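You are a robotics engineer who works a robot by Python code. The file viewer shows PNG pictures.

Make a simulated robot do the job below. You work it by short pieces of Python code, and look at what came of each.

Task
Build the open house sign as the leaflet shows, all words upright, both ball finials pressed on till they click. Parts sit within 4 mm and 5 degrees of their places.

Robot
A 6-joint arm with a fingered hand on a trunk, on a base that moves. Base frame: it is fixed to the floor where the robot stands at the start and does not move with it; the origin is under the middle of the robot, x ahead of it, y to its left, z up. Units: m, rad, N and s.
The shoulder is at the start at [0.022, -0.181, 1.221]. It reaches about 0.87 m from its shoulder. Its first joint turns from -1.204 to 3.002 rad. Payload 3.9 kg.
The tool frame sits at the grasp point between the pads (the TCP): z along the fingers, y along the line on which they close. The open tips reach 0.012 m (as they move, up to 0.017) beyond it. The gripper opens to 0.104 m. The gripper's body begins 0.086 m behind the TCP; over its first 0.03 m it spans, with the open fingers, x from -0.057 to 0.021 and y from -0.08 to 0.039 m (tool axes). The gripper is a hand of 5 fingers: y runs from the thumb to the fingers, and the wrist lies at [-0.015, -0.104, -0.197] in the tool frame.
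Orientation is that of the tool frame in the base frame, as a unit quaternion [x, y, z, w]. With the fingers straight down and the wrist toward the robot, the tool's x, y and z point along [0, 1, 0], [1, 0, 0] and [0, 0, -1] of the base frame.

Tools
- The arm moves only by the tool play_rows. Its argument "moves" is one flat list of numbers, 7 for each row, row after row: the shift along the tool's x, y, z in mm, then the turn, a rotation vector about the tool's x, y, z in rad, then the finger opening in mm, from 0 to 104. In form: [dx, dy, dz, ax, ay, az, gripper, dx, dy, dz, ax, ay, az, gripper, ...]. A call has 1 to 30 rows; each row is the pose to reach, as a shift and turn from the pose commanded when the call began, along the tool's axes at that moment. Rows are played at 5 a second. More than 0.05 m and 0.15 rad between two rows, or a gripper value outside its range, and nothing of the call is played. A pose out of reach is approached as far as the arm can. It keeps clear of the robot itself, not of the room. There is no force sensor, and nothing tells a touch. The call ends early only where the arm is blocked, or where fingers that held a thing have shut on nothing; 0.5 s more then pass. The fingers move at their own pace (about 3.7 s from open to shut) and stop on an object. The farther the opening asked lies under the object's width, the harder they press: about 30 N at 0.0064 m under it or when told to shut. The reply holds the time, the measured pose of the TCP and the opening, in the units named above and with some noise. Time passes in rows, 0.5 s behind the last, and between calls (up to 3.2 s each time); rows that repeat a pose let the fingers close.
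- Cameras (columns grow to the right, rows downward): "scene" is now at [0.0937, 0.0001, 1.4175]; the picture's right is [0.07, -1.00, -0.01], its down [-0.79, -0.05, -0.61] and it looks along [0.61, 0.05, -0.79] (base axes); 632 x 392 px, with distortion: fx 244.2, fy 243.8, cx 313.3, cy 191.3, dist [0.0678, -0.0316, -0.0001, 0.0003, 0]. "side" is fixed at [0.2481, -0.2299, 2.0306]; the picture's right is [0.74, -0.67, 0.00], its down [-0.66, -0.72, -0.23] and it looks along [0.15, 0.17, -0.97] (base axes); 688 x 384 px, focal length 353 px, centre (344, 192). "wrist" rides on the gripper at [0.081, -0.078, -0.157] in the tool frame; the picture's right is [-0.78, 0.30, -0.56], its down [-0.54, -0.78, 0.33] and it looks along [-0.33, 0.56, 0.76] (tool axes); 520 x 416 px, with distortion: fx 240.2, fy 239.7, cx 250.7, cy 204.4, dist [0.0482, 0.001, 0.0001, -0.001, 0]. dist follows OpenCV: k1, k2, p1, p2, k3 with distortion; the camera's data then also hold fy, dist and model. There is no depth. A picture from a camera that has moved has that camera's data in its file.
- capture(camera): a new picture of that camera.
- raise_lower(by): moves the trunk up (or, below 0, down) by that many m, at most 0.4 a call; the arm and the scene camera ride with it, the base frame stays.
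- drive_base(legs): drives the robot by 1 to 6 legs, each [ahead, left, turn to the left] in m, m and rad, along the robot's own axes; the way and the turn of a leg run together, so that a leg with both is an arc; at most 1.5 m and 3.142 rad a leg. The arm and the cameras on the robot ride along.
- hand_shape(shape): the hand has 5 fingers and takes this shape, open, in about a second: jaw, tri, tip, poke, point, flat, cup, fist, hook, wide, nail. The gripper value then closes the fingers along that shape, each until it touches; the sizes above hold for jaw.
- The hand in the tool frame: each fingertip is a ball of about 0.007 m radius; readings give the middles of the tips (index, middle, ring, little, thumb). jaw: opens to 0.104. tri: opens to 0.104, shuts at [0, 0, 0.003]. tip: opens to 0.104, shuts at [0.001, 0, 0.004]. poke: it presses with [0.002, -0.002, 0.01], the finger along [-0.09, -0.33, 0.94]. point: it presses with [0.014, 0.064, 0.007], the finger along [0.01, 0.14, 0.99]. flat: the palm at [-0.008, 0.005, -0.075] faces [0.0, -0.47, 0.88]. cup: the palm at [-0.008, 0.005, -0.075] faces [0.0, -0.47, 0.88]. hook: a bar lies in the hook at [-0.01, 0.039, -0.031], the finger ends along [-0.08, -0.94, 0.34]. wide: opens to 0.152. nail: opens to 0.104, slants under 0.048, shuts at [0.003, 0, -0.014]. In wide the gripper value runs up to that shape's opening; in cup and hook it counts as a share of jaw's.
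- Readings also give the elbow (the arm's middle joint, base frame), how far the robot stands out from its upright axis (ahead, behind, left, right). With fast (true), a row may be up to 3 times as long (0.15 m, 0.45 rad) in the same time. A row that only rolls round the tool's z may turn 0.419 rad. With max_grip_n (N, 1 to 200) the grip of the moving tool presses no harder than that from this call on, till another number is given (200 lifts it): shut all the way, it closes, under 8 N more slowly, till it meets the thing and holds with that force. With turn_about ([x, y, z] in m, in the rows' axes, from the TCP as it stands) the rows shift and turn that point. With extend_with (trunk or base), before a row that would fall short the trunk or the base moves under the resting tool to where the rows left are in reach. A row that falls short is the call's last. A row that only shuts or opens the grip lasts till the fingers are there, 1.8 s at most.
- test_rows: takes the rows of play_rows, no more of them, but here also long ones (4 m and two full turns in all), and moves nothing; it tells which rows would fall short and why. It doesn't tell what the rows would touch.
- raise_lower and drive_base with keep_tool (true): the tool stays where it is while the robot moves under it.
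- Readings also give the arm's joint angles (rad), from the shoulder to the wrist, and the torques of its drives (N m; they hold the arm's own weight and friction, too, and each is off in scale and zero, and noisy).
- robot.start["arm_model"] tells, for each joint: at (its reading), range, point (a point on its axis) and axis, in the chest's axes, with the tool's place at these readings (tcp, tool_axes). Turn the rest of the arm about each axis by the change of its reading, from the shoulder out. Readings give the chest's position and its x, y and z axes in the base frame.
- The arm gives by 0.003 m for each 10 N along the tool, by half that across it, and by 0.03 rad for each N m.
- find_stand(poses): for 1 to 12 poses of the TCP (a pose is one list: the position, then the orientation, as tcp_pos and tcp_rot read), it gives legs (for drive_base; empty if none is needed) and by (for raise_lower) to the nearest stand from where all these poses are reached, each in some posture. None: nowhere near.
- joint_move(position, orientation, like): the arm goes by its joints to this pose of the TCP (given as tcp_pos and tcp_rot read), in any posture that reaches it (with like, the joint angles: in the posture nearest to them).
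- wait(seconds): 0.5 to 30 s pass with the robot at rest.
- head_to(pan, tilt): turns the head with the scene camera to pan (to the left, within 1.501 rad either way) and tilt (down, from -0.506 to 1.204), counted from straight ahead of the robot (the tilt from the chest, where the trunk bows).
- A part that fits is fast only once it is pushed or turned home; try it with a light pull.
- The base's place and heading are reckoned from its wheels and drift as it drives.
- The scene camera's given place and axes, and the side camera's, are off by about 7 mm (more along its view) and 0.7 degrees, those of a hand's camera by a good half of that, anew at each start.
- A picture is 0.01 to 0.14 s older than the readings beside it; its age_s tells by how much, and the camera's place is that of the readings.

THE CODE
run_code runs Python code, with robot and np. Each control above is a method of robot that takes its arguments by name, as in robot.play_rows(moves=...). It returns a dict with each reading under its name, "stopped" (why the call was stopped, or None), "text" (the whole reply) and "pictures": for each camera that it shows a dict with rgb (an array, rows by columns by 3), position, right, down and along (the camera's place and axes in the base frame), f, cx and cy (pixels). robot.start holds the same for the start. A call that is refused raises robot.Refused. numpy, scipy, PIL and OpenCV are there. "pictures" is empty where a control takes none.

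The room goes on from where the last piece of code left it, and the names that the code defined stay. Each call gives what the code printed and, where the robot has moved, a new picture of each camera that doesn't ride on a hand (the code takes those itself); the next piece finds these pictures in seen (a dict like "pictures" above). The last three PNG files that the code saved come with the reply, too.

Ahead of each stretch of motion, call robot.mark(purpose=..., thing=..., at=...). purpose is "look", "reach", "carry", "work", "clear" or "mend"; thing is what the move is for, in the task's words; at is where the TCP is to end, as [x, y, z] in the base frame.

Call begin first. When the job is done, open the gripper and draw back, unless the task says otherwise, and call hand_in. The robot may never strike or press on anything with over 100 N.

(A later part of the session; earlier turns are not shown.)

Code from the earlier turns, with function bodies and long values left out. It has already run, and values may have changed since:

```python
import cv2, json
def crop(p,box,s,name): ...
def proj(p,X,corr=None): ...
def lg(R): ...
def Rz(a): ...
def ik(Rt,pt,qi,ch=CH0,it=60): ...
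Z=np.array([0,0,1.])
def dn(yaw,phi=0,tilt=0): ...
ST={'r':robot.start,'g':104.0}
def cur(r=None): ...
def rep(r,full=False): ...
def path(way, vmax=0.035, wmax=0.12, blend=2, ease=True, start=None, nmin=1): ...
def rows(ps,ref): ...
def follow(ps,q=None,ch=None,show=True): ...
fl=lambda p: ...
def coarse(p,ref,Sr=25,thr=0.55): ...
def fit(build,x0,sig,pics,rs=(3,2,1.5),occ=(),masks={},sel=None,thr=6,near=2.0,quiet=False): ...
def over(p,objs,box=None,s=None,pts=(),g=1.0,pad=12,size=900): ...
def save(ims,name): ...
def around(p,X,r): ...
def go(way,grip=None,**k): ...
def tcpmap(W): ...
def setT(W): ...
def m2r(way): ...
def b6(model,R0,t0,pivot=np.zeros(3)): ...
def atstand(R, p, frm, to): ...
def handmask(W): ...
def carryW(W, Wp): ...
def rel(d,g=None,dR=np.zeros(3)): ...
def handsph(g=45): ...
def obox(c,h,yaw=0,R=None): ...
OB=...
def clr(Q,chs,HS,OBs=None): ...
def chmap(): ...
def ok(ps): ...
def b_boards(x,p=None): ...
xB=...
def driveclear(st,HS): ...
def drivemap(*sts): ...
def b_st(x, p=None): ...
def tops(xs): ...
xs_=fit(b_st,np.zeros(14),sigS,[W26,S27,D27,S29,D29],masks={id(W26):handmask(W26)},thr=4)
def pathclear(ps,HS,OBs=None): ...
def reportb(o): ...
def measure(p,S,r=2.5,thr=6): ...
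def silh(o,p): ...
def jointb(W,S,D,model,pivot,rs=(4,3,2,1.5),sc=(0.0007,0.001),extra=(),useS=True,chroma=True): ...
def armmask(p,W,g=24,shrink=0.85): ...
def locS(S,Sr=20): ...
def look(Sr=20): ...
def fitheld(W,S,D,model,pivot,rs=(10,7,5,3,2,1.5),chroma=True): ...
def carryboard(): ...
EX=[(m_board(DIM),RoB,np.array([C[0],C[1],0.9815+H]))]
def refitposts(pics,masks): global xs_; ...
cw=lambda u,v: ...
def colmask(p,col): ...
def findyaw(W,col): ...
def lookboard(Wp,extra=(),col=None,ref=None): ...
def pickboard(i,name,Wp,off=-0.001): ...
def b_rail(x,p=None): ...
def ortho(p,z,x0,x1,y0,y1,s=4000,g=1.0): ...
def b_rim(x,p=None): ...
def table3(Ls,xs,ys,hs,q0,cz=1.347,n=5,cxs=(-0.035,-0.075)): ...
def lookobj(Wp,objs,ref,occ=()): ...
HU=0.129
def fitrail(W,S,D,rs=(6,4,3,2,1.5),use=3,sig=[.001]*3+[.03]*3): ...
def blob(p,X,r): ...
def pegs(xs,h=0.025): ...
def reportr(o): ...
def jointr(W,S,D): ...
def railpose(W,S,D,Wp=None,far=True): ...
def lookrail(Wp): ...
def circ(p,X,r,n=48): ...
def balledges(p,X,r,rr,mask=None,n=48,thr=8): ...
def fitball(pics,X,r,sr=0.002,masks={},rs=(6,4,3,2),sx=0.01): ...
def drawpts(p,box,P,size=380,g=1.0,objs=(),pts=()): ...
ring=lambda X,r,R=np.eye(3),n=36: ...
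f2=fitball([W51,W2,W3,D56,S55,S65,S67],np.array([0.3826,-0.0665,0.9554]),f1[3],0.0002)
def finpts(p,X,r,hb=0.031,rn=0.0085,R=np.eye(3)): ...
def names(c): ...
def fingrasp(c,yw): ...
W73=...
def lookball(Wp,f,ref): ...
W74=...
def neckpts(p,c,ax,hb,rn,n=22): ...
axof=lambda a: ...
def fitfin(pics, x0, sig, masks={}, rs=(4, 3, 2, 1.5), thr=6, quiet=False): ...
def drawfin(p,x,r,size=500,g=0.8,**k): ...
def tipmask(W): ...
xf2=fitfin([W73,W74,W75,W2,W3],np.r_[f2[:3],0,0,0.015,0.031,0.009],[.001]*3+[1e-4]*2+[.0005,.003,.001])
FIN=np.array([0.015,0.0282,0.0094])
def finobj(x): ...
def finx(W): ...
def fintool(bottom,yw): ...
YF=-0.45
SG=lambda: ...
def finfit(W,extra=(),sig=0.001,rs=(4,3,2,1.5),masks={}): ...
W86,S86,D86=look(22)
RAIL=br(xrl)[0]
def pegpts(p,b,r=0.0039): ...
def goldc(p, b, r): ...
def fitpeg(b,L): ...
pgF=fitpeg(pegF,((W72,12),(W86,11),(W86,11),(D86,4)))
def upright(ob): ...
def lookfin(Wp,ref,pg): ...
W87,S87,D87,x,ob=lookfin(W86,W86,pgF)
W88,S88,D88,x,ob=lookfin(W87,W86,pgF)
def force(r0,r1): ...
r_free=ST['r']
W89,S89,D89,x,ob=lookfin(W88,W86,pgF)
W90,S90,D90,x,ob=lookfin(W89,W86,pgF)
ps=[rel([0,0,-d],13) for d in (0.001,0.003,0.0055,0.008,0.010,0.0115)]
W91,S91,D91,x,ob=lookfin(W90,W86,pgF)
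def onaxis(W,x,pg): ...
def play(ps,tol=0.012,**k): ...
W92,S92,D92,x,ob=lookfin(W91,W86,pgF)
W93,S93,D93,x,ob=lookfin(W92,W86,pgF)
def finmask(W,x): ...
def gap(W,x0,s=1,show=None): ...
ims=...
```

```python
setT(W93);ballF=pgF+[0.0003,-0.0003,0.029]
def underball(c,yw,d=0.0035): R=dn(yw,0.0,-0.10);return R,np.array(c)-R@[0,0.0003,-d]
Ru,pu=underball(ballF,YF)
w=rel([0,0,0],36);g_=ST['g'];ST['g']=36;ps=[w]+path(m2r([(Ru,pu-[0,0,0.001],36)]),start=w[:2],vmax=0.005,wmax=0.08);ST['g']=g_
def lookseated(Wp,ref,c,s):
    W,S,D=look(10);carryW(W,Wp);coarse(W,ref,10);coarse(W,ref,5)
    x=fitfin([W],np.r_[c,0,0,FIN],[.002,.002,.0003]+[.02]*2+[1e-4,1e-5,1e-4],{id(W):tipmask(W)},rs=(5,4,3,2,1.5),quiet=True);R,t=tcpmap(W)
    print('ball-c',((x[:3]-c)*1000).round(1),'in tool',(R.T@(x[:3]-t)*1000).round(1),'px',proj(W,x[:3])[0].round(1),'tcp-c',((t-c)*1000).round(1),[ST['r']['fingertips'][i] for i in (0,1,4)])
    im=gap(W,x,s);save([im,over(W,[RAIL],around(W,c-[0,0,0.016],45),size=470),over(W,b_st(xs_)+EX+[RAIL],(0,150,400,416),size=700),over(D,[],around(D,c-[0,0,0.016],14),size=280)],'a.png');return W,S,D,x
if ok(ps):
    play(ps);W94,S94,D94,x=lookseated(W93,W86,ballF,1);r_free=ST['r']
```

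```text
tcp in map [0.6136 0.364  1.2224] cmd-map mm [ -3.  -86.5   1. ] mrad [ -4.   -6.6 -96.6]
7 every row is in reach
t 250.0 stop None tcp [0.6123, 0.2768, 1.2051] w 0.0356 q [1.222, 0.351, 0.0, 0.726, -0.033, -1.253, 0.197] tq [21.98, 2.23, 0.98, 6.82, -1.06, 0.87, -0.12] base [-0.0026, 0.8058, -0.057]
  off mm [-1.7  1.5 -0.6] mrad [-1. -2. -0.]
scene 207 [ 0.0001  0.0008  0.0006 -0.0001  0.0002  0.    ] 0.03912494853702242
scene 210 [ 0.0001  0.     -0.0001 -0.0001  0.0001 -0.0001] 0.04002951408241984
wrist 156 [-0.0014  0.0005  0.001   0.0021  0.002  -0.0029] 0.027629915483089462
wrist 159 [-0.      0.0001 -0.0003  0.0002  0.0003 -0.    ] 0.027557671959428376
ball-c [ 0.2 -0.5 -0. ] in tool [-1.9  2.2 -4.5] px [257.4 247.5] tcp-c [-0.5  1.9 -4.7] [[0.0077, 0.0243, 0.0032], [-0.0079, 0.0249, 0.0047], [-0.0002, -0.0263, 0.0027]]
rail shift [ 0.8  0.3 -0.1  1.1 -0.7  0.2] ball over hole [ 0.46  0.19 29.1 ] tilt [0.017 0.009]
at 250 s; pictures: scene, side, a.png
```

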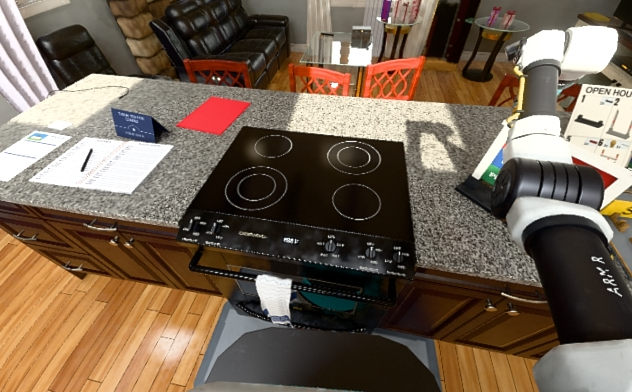

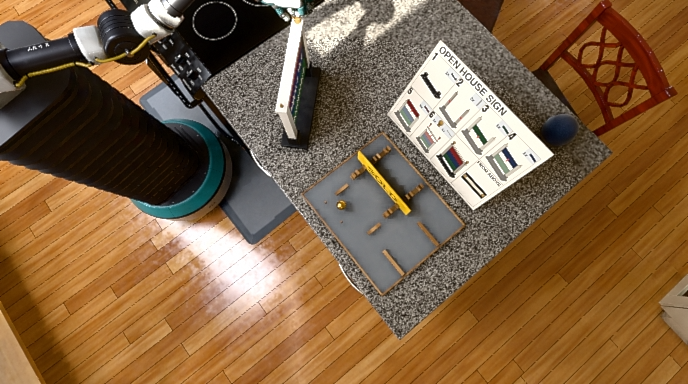

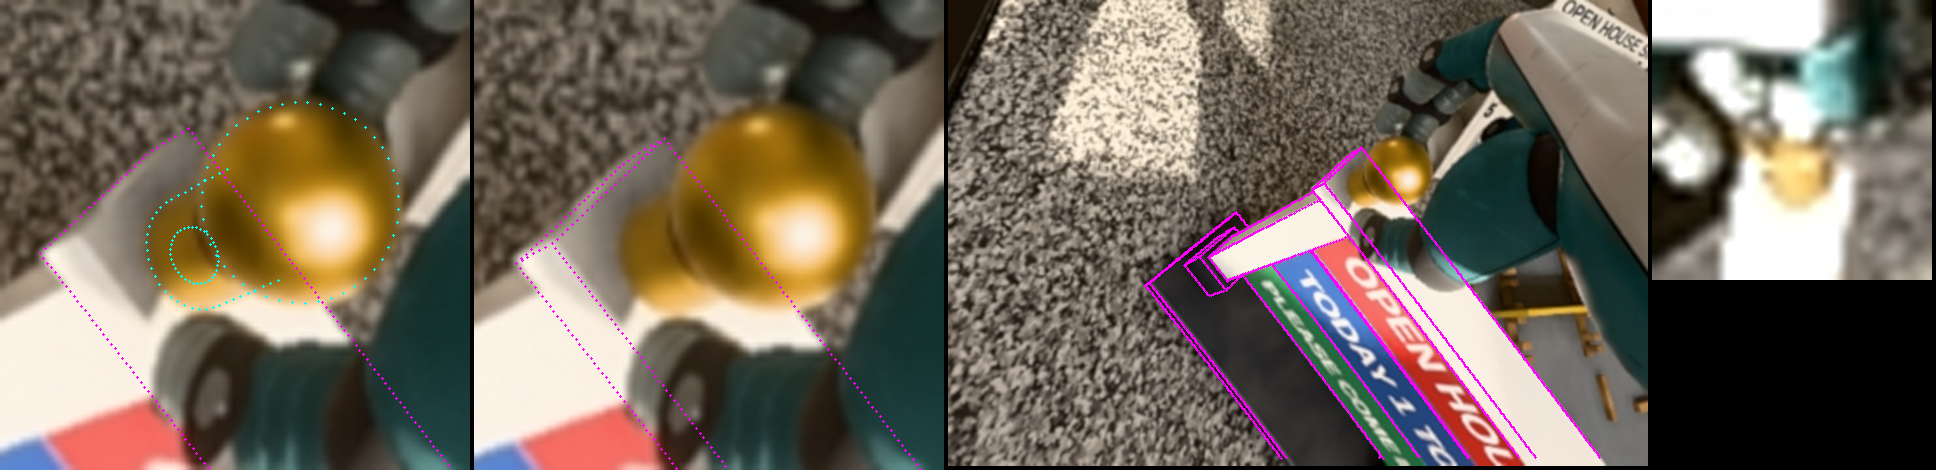

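```python
w=rel(ST['cmd'][0]@[-0.0016,0.0018,0]);ps=[w,w,(w[0],w[1],21)]+[(w[0],w[1]+[0,0,d],21) for d in (0.0005,0.002,0.004,0.006,0.007)]
play(ps,max_grip_n=5);force(r_free,ST['r'])
W95,S95,D95,x=lookseated(W94,W86,ballF+[0,0,0.003],1)
save([over(p,[RAIL]+b_st(xs_),around(p,pgF-[0,0,0.02],22),size=450) for p in (S94,S95,D94,D95)],'b.png')
```

```text
t 252.7 stop None tcp [0.6136, 0.2738, 1.2124] w 0.0233 q [1.25, 0.353, 0.0, 0.693, -0.04, -1.25, 0.192] tq [23.83, 1.76, 0.99, 8.63, -1.11, 1.26, -0.01] base [-0.0026, 0.8058, -0.057]
  off mm [-1.1  0.8 -0.5] mrad [-0.  0. -1.]
force on hand N [-0.1 -1.1 -3.6]
scene 212 [-0.0001  0.0003  0.0004 -0.0002  0.0003 -0.0002] 0.04082214044775867
scene 215 [ 0.     -0.0001 -0.0003  0.0001  0.0001 -0.0002] 0.03939133753698343
wrist 157 [ 0.0002  0.0004  0.0007 -0.0009 -0.0009  0.0008] 0.03094389726869906
wrist 159 [-0.0002 -0.0001 -0.0002  0.0005  0.      0.0004] 0.030681232575801687
ball-c [ 2.5 -3.7  0.2] in tool [-1.9  2.8 -1.3] px [255.3 247.6] tcp-c [ 1.  -0.8 -1.4] [[0.009, 0.0183, 0.0034], [-0.0088, 0.0192, 0.004], [-0.0002, -0.0185, 0.0032]]
rail shift [-0.4  0.3  0.  -0.1  0.1 21.5] ball over hole [ 2.4   1.02 37.28] tilt [0.034 0.017]
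at 253 s; pictures: scene, side, a.png, b.png
```

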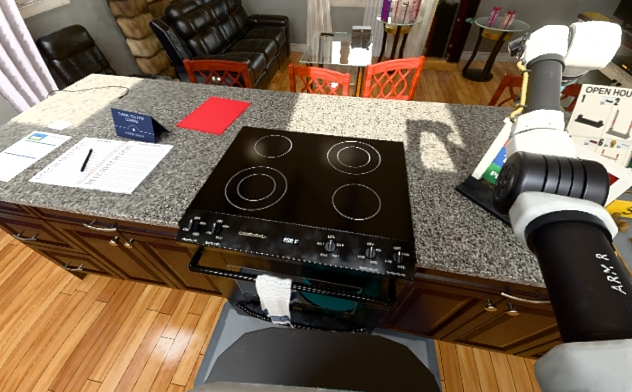

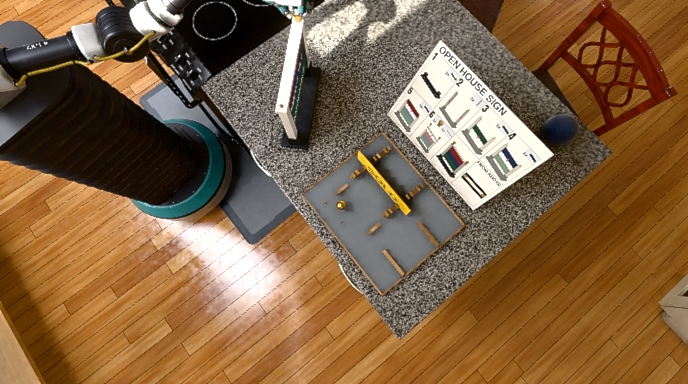

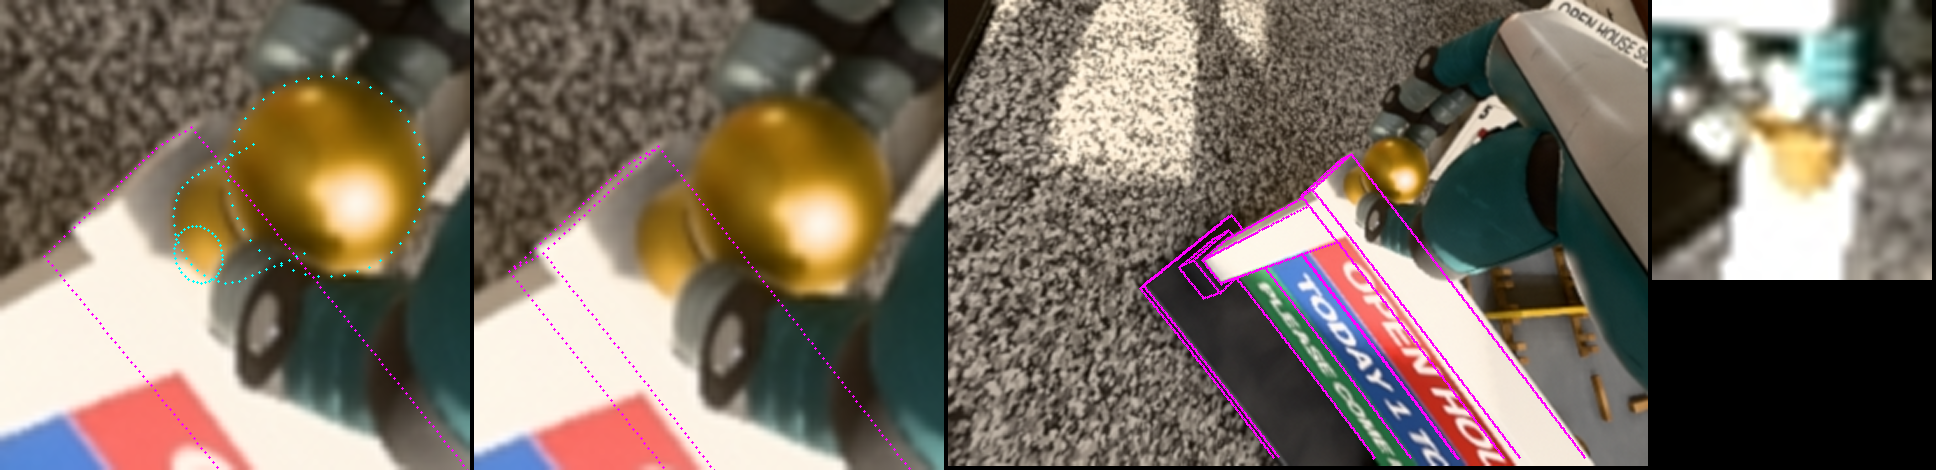

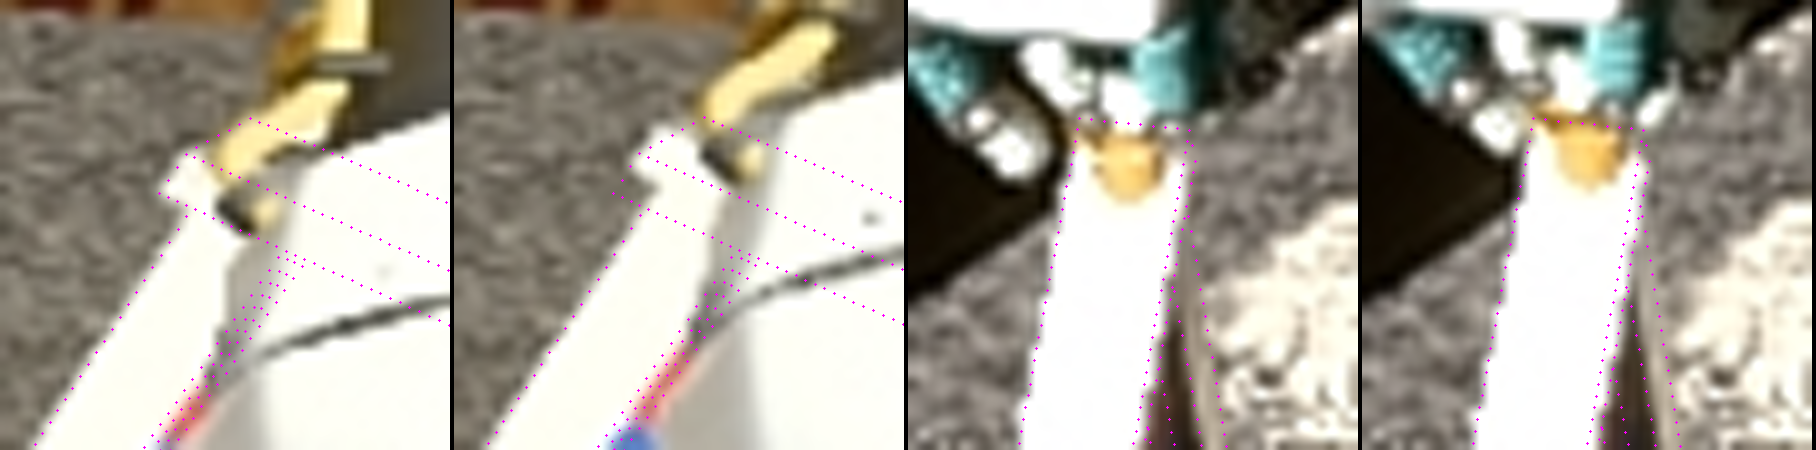

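```python
back=ST['Q']@[-0.0005,0.0008,0]
play([rel(back*f+[0,0,-d]) for f,d in ((0.3,0.0015),(0.6,0.004),(1,0.0065),(1,0.009),(1,0.0115))],tol=0.03);force(r_free,ST['r'])
W96,S96,D96,x=lookseated(W95,W86,ballF,1)
save([over(p,[RAIL]+b_st(xs_),around(p,pgF-[0,0,0.02],22),size=450) for p in (S94,S96,D94,D96)],'b.png')
save([over(p,[RAIL]+b_st(xs_)+EX,(100,230,330,416),s=4) for p in (W94,W96)],'c.png')
```

```text
t 254.0 stop None tcp [0.6125, 0.2756, 1.2039] w 0.0238 q [1.225, 0.353, 0.0, 0.717, -0.033, -1.244, 0.195] tq [20.73, 2.55, 1.04, 6.33, -0.87, 0.84, -0.07] base [-0.0026, 0.8058, -0.057]
  off mm [-1.8  1.7  2.5] mrad [-2. -5.  2.]
force on hand N [-1.1  0.3  1.8]
scene 202 [ 0.0001 -0.0004  0.0002 -0.0001 -0.0002  0.    ] 0.03807387837267129
scene 212 [ 0.0001  0.0003 -0.0002 -0.0002  0.0004 -0.0003] 0.0413959920232827
wrist 153 [ 0.001  -0.0001  0.0005 -0.0013 -0.0003  0.0011] 0.02582631616600395
wrist 157 [-0.0001  0.0001 -0.0002  0.0003  0.0003  0.0001] 0.02702903623080033
ball-c [ 1.5 -0.7  0. ] in tool [-0.7  2.1 -4.3] px [256.1 247. ] tcp-c [ 0.4  0.6 -4.5] [[0.009, 0.0183, 0.0034], [-0.0088, 0.0192, 0.004], [-0.0002, -0.0185, 0.0032]]
rail shift [ 1.7 -0.4 -0.1  1.5 -1.1 -3.7] ball over hole [ 1.02  0.44 28.85] tilt [0.009 0.005]
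at 254 s; pictures: scene, side, a.png, b.png, c.png
```

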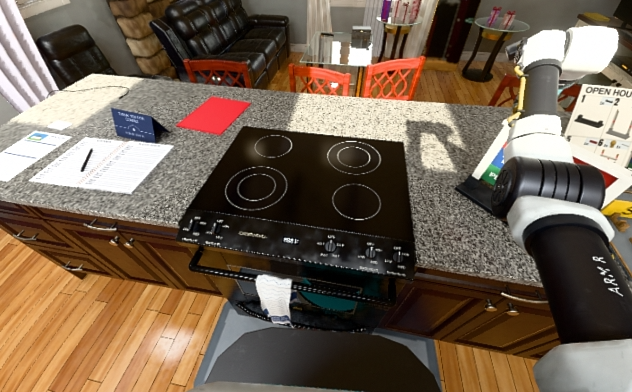

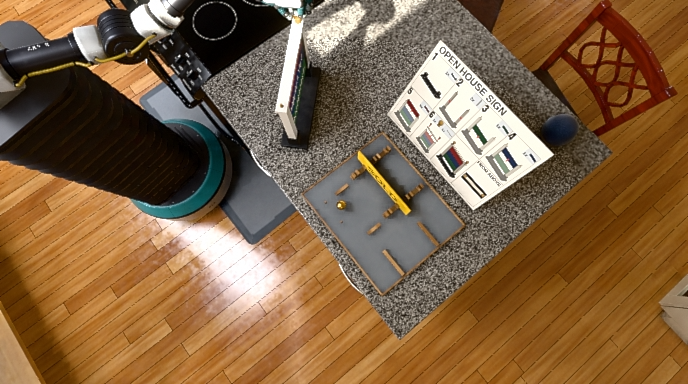

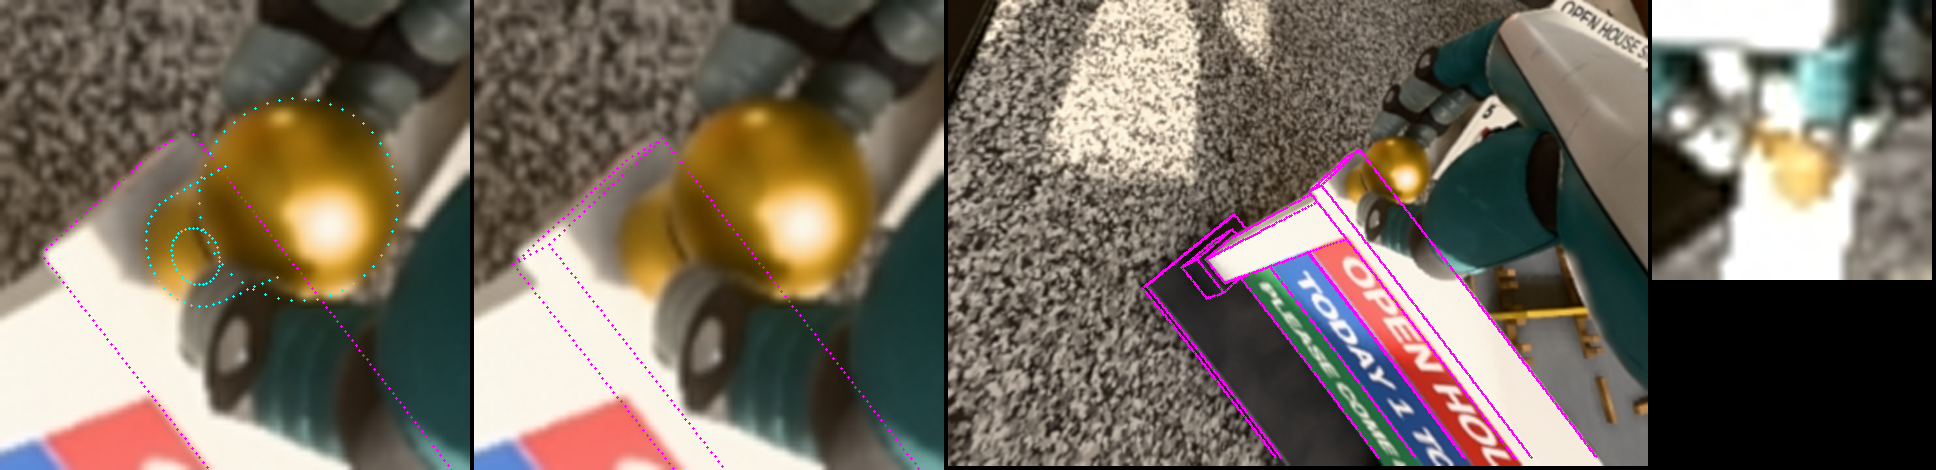

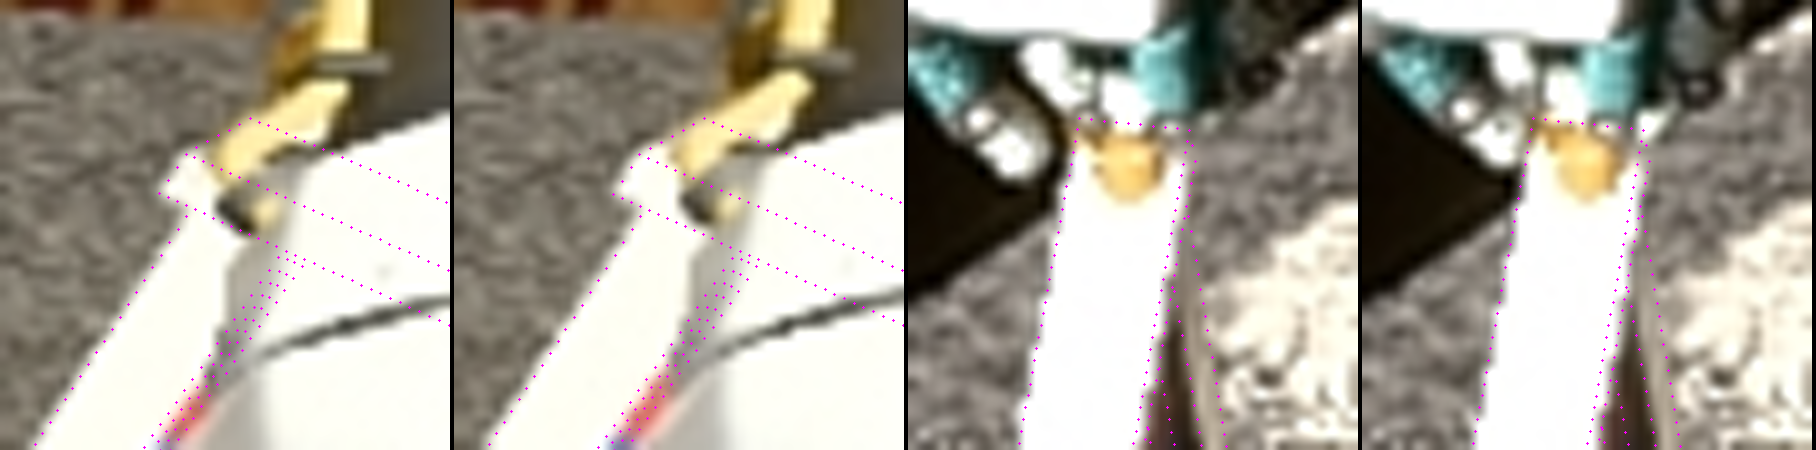

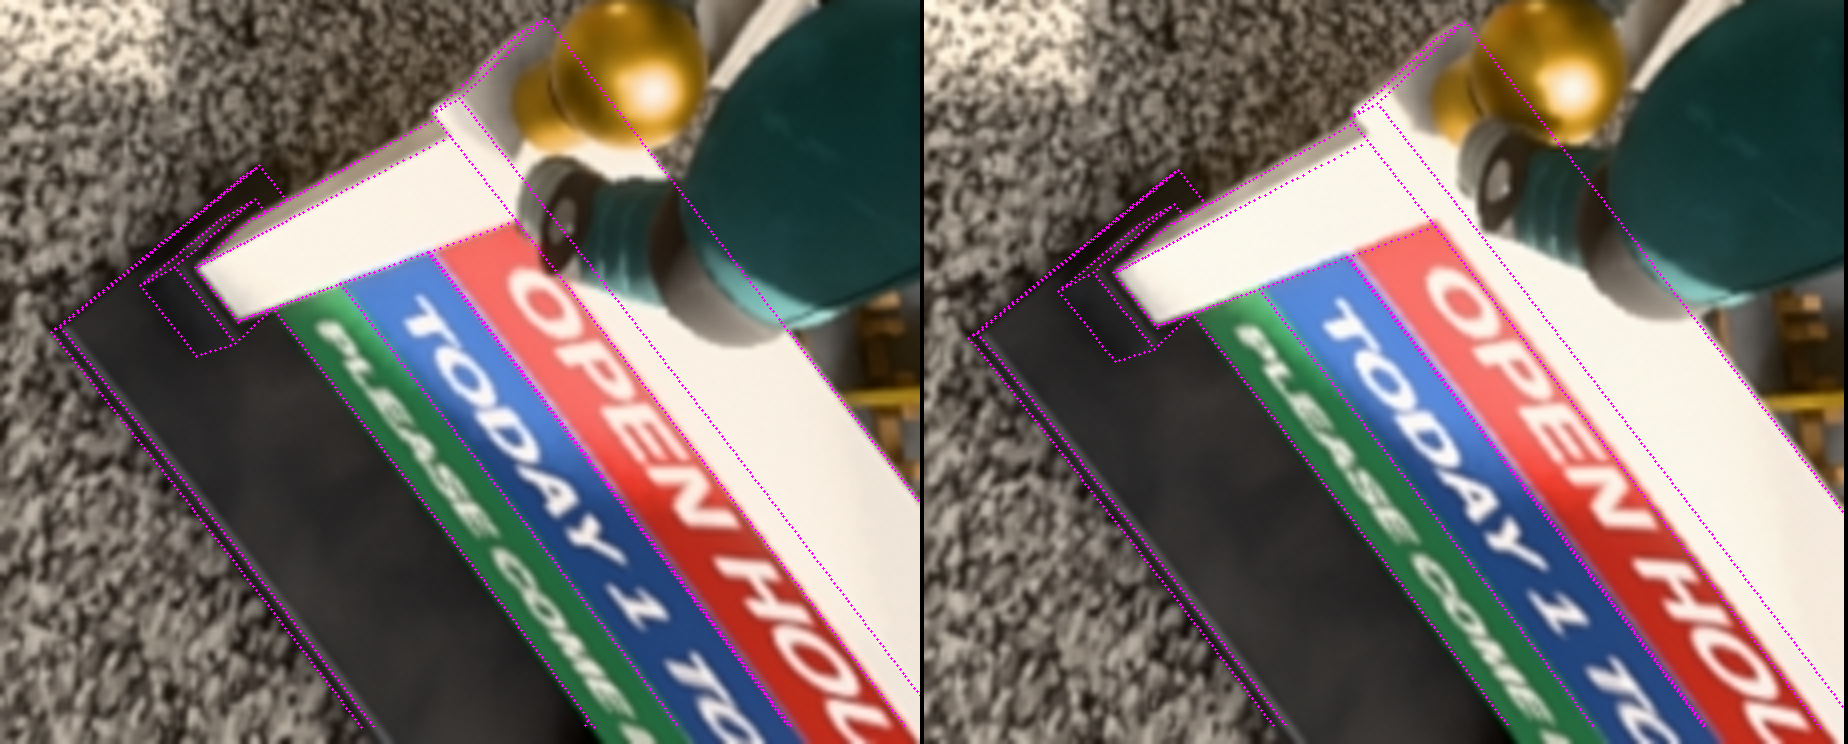

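```python
OB['finF']=obox(ballF-[0,0,0.007],[.015,.015,.022]);OBf={k:v for k,v in OB.items() if k!='fin'}
BC=np.array([0,0.0003,-0.0015]);f2[:3]=xf2[:3];Y2=-0.3
Rf,pf=fingrasp(f2[:3],Y2);stF2=(-0.17,0.41,0.03)
cha,sta=chmap();setT(W96);R,t=tcpmap(W96)
Rm=dn(-0.35,-0.05,-0.16);pm=np.array([0.575,0.36,1.26])
g_=ST['g'];ST['g']=38
ps=[rel([0,0,0],38)]+path(m2r([(R,t+[0,0,0.04],38),(Rm,pm,38)]),start=ST['cmd'],vmax=0.016,wmax=0.12,blend=2);ST['g']=g_
c=pathclear(ps[4:],handsph(38));q=follow(ps,show=False)
chs=[atstand(*cha,sta,sta+(np.array(stF2)-sta)*f) for f in np.linspace(0,1,16)];cd=clr(np.tile(q,(16,1)),chs,handsph(38)).min(1);print(cd.round(3))
Rm2,pm2=atstand(Rm,pm,sta,stF2);print(pm2)
g_=ST['g'];ST['g']=38;ps2=path([(Rf,pf+[0,0,0.08],38),(Rf,pf,38)],start=(Rm2,pm2),vmax=0.03,wmax=0.12);ST['g']=g_
for cx in (-0.035,-0.075):
    ch=(Rz(stF2[2]),Rz(stF2[2])@[cx,-0.01,1.347]+[stF2[0],stF2[1],0]);Q=[];qq=q
    for R_,p_,g in ps2: qq=ik(R_,p_,qq,ch)[0];Q.append(qq)
    c2=clr(np.array(Q),[ch]*len(Q),handsph(38),OBf).min(1);print(np.array(Q).round(2)[::3],c2.round(3))
if ok(ps) and c>0.005 and cd.min()>0.025 and c2[:-2].min()>0.03:
    robot.mark(purpose='clear',thing='first ball finial',at=fl(ps[-1][1]))
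    play(ps);W97,S97,D97=look(10);carryW(W97,W96);coarse(W97,W86,10)
    if driveclear(stF2,handsph(38))>0.02:
        robot.mark(purpose='reach',thing='second ball finial',at=fl(m2r([(Rf,pf,0)])[0][1]))
        drivemap(stF2);W98,S98,D98=look(22);coarse(W98,W73,12);print(chmap()[1]);save([over(W97,SG()[:-1]+[RAIL],(0,0,520,416),s=2)],'a.png');crop(W98,(0,0,520,416),2,'b.png')
```

```text
tcp in map [0.6173 0.3629 1.2047] cmd-map mm [ -3.1 -89.   -3.2] mrad [  2.    4.1 -97. ]
path clear [0.012 0.018 0.022 0.025] marg 0.55 [ 1.13  0.43  0.    1.07  0.08 -1.46  0.07]
rows 8 max err 0.0001 min margin 0.55 max dq 0.15 [ 1.13  0.43  0.    1.07  0.08 -1.46  0.07]
[0.025 0.03  0.05  0.06  0.061 0.064 0.07  0.076 0.085 0.099 0.116 0.136 0.158 0.183 0.202 0.217]
[ 0.4455 -0.0681  1.26  ]
[[ 1.    0.51  0.    1.36  0.19 -1.6   0.13]
 [ 0.77  0.56  0.    1.49  0.27 -1.53  0.2 ]
 [ 0.55  0.6   0.    1.55  0.31 -1.4   0.25]
 [ 0.39  0.58  0.    1.52  0.3  -1.23  0.27]
 [ 0.35  0.52  0.    1.4   0.25 -1.07  0.25]] [0.21  0.195 0.177 0.161 0.147 0.136 0.128 0.117 0.109 0.082 0.055 0.033 0.02 ]
[[ 1.13  0.43  0.    1.12  0.1  -1.48  0.08]
 [ 0.91  0.48  0.    1.27  0.18 -1.44  0.13]
 [ 0.7   0.5   0.    1.34  0.23 -1.34  0.17]
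 [ 0.55  0.49  0.    1.32  0.23 -1.19  0.18]
 [ 0.52  0.45  0.    1.19  0.2  -1.02  0.17]] [0.21  0.195 0.177 0.161 0.147 0.136 0.128 0.117 0.109 0.082 0.055 0.033 0.02 ]
8 every row is in reach
at 254 s; pictures: scene, side
```

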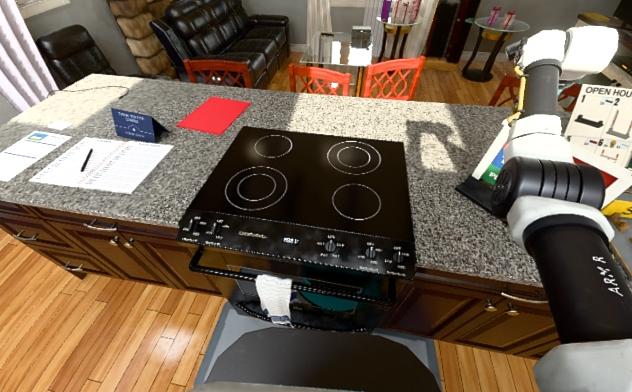

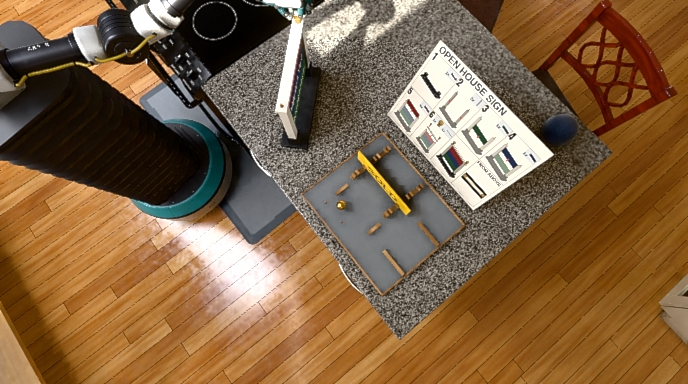

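```python
pm=np.array([0.575,0.36,1.266]);g_=ST['g'];ST['g']=38
ps=[rel([0,0,0],38)]+path(m2r([(R,t+[0,0,0.043],38),(Rm,pm,38)]),start=ST['cmd'],vmax=0.016,wmax=0.12,blend=2);ST['g']=g_
if ok(ps):
    robot.mark(purpose='clear',thing='first ball finial',at=fl(ps[-1][1]))
    play(ps);W97,S97,D97=look(10);carryW(W97,W96);coarse(W97,W86,10)
    if driveclear(stF2,handsph(38))>0.02:
        robot.mark(purpose='reach',thing='second ball finial',at=fl(m2r([(Rf,pf,0)])[0][1]))
        drivemap(stF2);W98,S98,D98=look(22);coarse(W98,W73,12);print(chmap()[1]);save([over(W97,SG()[:-1]+[RAIL],(0,0,520,416),s=2)],'a.png');crop(W98,(0,0,520,416),2,'b.png')
```

```text
9 every row is in reach
t 257.5 stop None tcp [0.5708, 0.2752, 1.2632] w 0.0375 q [1.143, 0.417, 0.0, 1.08, 0.07, -1.485, 0.066] tq [19.66, 3.39, 1.14, 6.28, -0.72, 0.9, -0.1] base [-0.0026, 0.8058, -0.057]
  off mm [-1.3  0.2  0.3] mrad [-1.  1.  5.]
scene 200 [-0.0001 -0.0001  0.0002 -0.0002  0.      0.0001] 0.04115712122944615
scene 207 [ 0.      0.0002 -0.0001 -0.0001  0.0002 -0.0003] 0.043417942119688746
wrist 152 [-0.0007 -0.0008 -0.0016  0.0015 -0.0001 -0.0005] 0.02869409108251375
drive clear [0.034 0.036 0.052 0.07  0.07  0.071 0.076 0.08  0.087 0.1   0.115 0.136 0.157 0.181 0.205 0.221]
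t 262.0 stop None tcp [0.4022, -0.1372, 1.2603] w 0.0375 q [1.045, 0.503, 0.0, 1.346, 0.173, -1.627, 0.119] tq [18.56, 4.91, 1.12, 5.09, -0.71, 0.82, -0.07] base [-0.1654, 0.3935, -0.072]
chest [-0.1916, 0.3969, 1.3457]
scene 180 [-0.0004 -0.0084 -0.0005  0.0001 -0.0048 -0.0064] 0.034946349511898234
scene 189 [ 0.     -0.0004  0.0002 -0.0002 -0.0004  0.0001] 0.028258317285370538
wrist 37 [-0.0013 -0.0009  0.      0.001  -0.0011 -0.0006] 0.02425654193434923
[-0.1678  0.3959  0.0341]
at 262 s; pictures: scene, side, a.png, b.png
```

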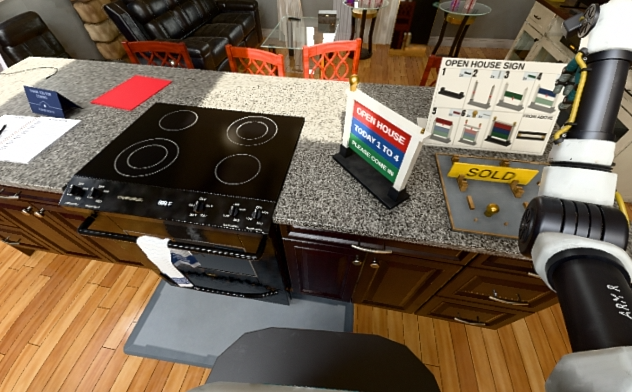

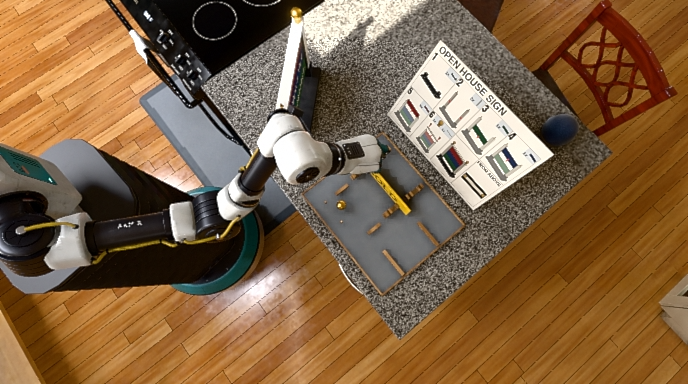

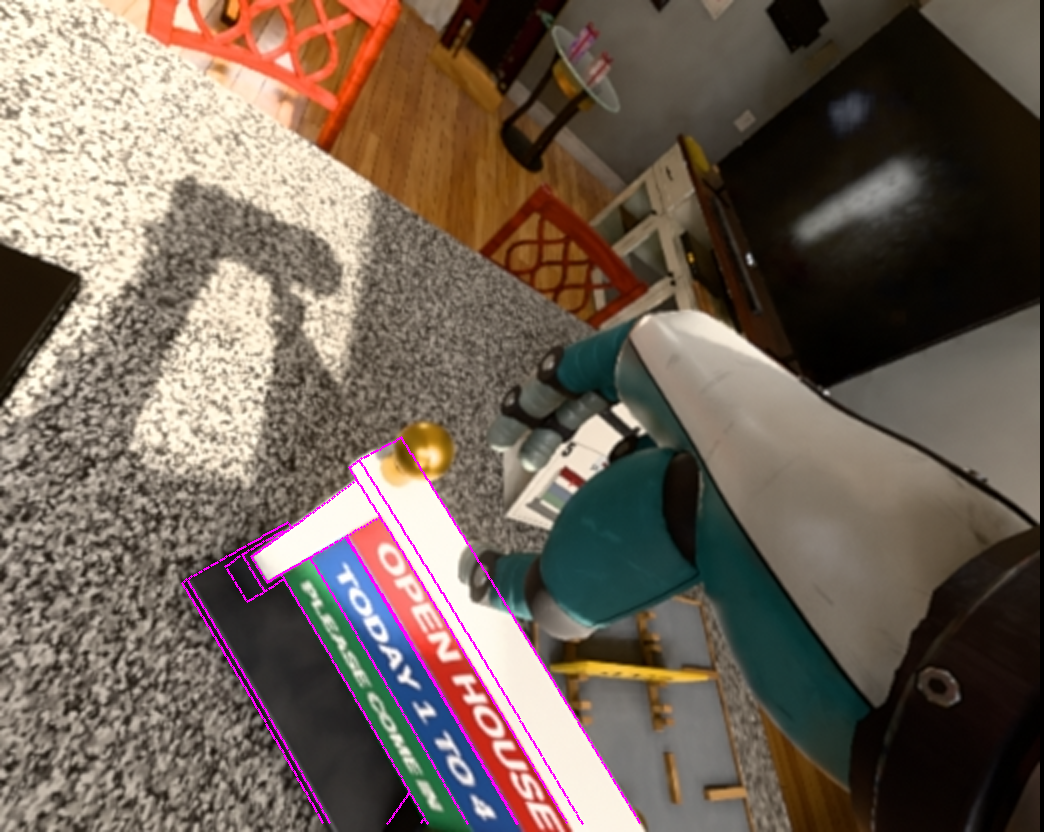

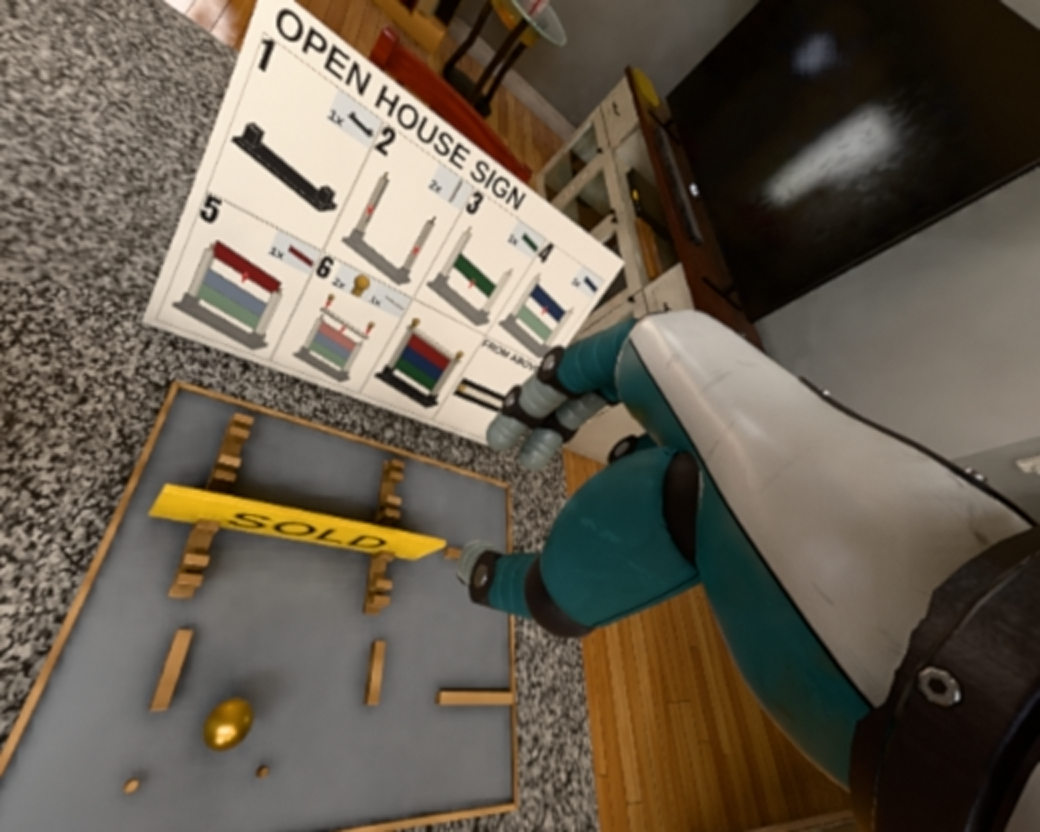

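```python
def fingrasp(c,yw): R=dn(yw,-0.04,-0.08);return R,np.array(c)-R@BC
Rf,pf=fingrasp(f2[:3],Y2);setT(W98)
ps=path(m2r([(Rf,pf+[0,0,0.08],38),(Rf,pf+[0,0,0.030],38)]),start=ST['cmd'],vmax=0.03,wmax=0.12,blend=3)
c=pathclear(ps,handsph(38),OBf)
def lookball(Wp,c,ref):
    W,S,D=look(10);carryW(W,Wp);coarse(W,ref,8)
    x=fitfin([W],np.r_[c[:3],0,0,FIN],[.002,.002,.0003]+[.005]*2+[1e-4,1e-5,1e-4],{id(W):tipmask(W)},rs=(7,5,3,2,1.5));R,t=tcpmap(W)
    print('ball in tool',(R.T@(x[:3]-t)*1000).round(1),'px',proj(W,x[:3])[0].round(1),ST['r']['fingertips']);setT(W)
    save([over(W,[],(0,0,520,416),s=1.6),drawfin(W,x,45,666)],'a.png');return W,S,D,x
if c>0.02 and ok(ps+m2r([(Rf,pf,38)])):
    play(ps);W99,S99,D99,x=lookball(W98,f2,W74)
```

```text
tcp in map [ 0.4522 -0.0738  1.2604] cmd-map mm [-50.  -63.4  -0.1] mrad [  -1.    -1.5 -103.1]
path clear [0.213 0.198 0.181 0.165 0.152 0.14  0.129 0.116 0.108 0.085 0.063 0.051] marg 0.39 [ 0.32  0.6   0.    1.52  0.34 -1.16  0.3 ]
13 every row is in reach
t 265.5 stop None tcp [0.3332, -0.1233, 0.9851] w 0.0375 q [0.323, 0.593, 0.0, 1.538, 0.325, -1.185, 0.312] tq [13.55, 10.28, 1.06, 5.69, -1.02, 0.64, -0.12] base [-0.1653, 0.3934, -0.072]
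  off mm [-1.5 -0.6  2.4] mrad [-6.  2. -4.]
scene 221 [ 0.0001 -0.0003  0.0001 -0.0001 -0.0002  0.0001] 0.0303825670198421
scene 217 [ 0.  0.  0. -0.  0.  0.] 0.030221867291949422
Traceback (most recent call last):
  File "code154", line 6, in lookball
    W,S,D=look(10);carryW(W,Wp);coarse(W,ref,8)
                                ~~~~~~^^^^^^^^^
  File "code15", line 6, in coarse
    X=onz(ref,ua,ZC);R,t=pose(p)
  File "code3", line 27, in onz
    t,v=ray(p,uv);
        ~~~^^^^^^
  File "code3", line 23, in ray
    n=cv2.undistortPointsIter(np.array(uv,float).reshape(-1,1,2),K,d,None,None,(3,50,1e-9)).reshape(-1,2)
      ~~~~~~~~~~~~~~~~~~~~~~~^^^^^^^^^^^^^^^^^^^^^^^^^^^^^^^^^^^^^^^^^^^^^^^^^^^^^^^^^^^^^^
cv2.error: OpenCV(4.12.0) /io/opencv/modules/calib3d/src/undistort.dispatch.cpp:347: error: (-215:Assertion failed) CV_IS_MAT(_src) && CV_IS_MAT(_dst) && (_src->rows == 1 || _src->cols == 1) && (_dst->rows == 1 || _dst->cols == 1) && _src->cols + _src->rows - 1 == _dst->rows + _dst->cols - 1 && (CV_MAT_TYPE(_src->type) == CV_32FC2 || CV_MAT_TYPE(_src->type) == CV_64FC2) && (CV_MAT_TYPE(_dst->type) == CV_32FC2 || CV_MAT_TYPE(_dst->type) == CV_64FC2) in function 'cvUndistortPointsInternal'
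at 266 s; pictures: scene, side
```

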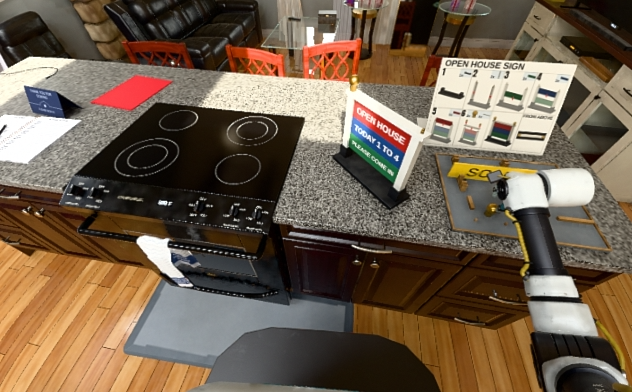

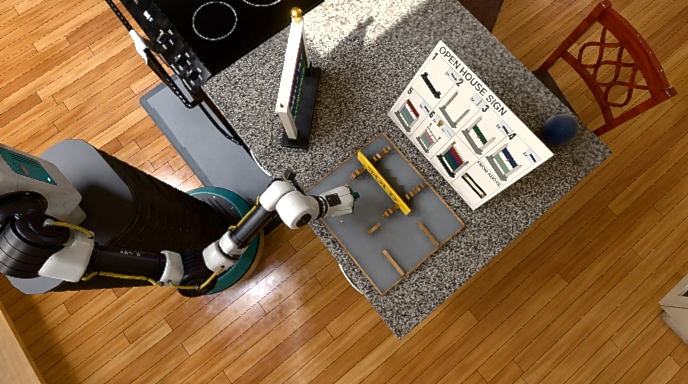

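```python
def lookball(Wp,c):
    W,S,D=look(10);carryW(W,Wp)
    x=fitfin([W],np.r_[c[:3],0,0,FIN],[.002,.002,.0015]+[.005]*2+[3e-5,1e-5,1e-4],{id(W):tipmask(W)},rs=(7,5,3,2,1.5));R,t=tcpmap(W)
    print('ball in tool',(R.T@(x[:3]-t)*1000).round(1),'px',proj(W,x[:3])[0].round(1),ST['r']['fingertips']);setT(W)
    save([over(W,[b_boards(xB)[1]],(0,0,520,416),s=1.6),drawfin(W,x,45,666),drawfin(S,x,16,400)],'a.png');return W,S,D,x
W99,S99,D99,x=lookball(W98,f2)
```

```text
scene 220 [-0.     -0.      0.     -0.0001 -0.0002  0.0001] 0.03145021405950388
scene 216 [ 0.  0. -0. -0.  0.  0.] 0.03032971743441948
fin [ 0.3843 -0.0673  0.9531  0.0006  0.0008  0.015   0.0282  0.0094] res 0.13 [(29, 24)]
ball in tool [ 0.9 -0.6 32.5] px [230.2 256.9] [[0.0085, 0.0257, 0.0039], [-0.0085, 0.0261, 0.0041], [-0.0253, -0.0085, -0.057], [-0.0369, -0.0089, -0.0625], [-0.0002, -0.0267, 0.0032]]
tcp in map [ 0.3825 -0.0662  0.9856] cmd-map mm [-47.8 -56.6  -2.9] mrad [   3.7   -2.4 -100.9]
at 266 s; pictures: a.png
```

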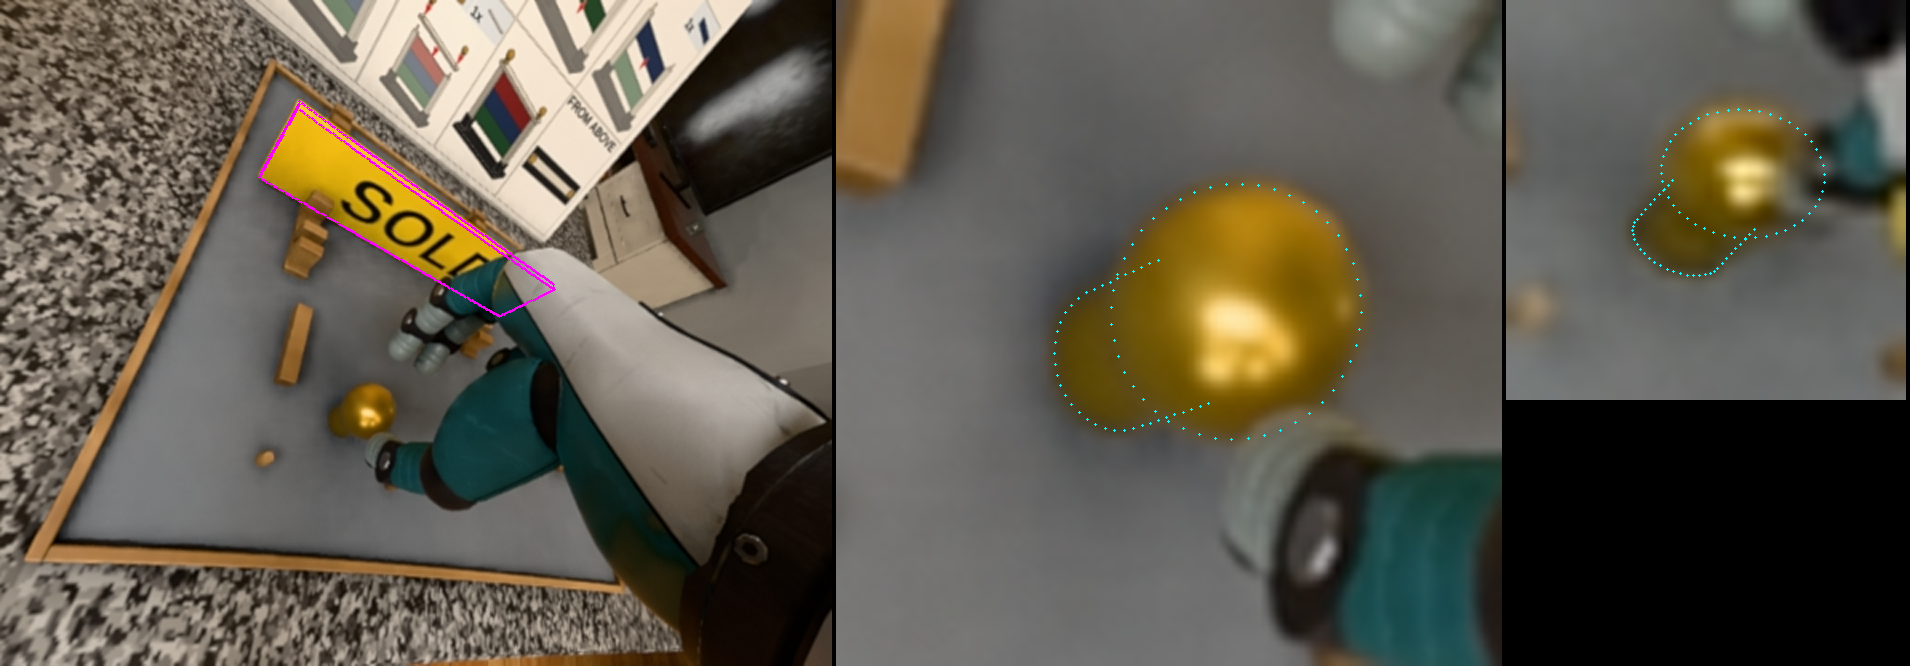

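```python
c2_=f2[:3]*0.6+x[:3]*0.4;Rf,pf=fingrasp(c2_,Y2)
go(m2r([(Rf,pf+[0,0,0.018],38),(Rf,pf,38)]),vmax=0.009)
W100,S100,D100,x=lookball(W99,c2_);R,t=tcpmap(W100);print(R.T@(c2_-t),proj(W100,t+R@BC))
```

```text
t 267.0 stop None tcp [0.3347, -0.1234, 0.9526] w 0.0375 q [0.309, 0.559, 0.0, 1.463, 0.309, -1.1, 0.29] tq [12.56, 9.26, 0.96, 6.07, -1.18, 0.82, -0.07] base [-0.1653, 0.3934, -0.072]
  off mm [-1.1 -0.3  3.1] mrad [-1.  3. -1.]
scene 233 [-0.     -0.      0.     -0.0002 -0.0002  0.0002] 0.032094168595371286
scene 228 [-0. -0. -0.  0. -0.  0.] 0.0303436476423542
fin [ 0.3836 -0.0659  0.9531  0.0005  0.001   0.015   0.0282  0.0095] res 0.08 [(35, 26)]
ball in tool [-0.7  0.5 -1.3] px [253.4 249.5] [[0.0085, 0.0257, 0.0039], [-0.0085, 0.0261, 0.0041], [-0.0253, -0.0085, -0.057], [-0.0369, -0.0089, -0.0625], [-0.0002, -0.0267, 0.0032]]
tcp in map [ 0.3834 -0.0651  0.9517] cmd-map mm [-47.6 -58.   -2.1] mrad [   1.1   -2.9 -104.4]
[-0.0014  0.0009 -0.0021] [[252.7181 249.2378]]
at 267 s; pictures: scene, side, a.png
```

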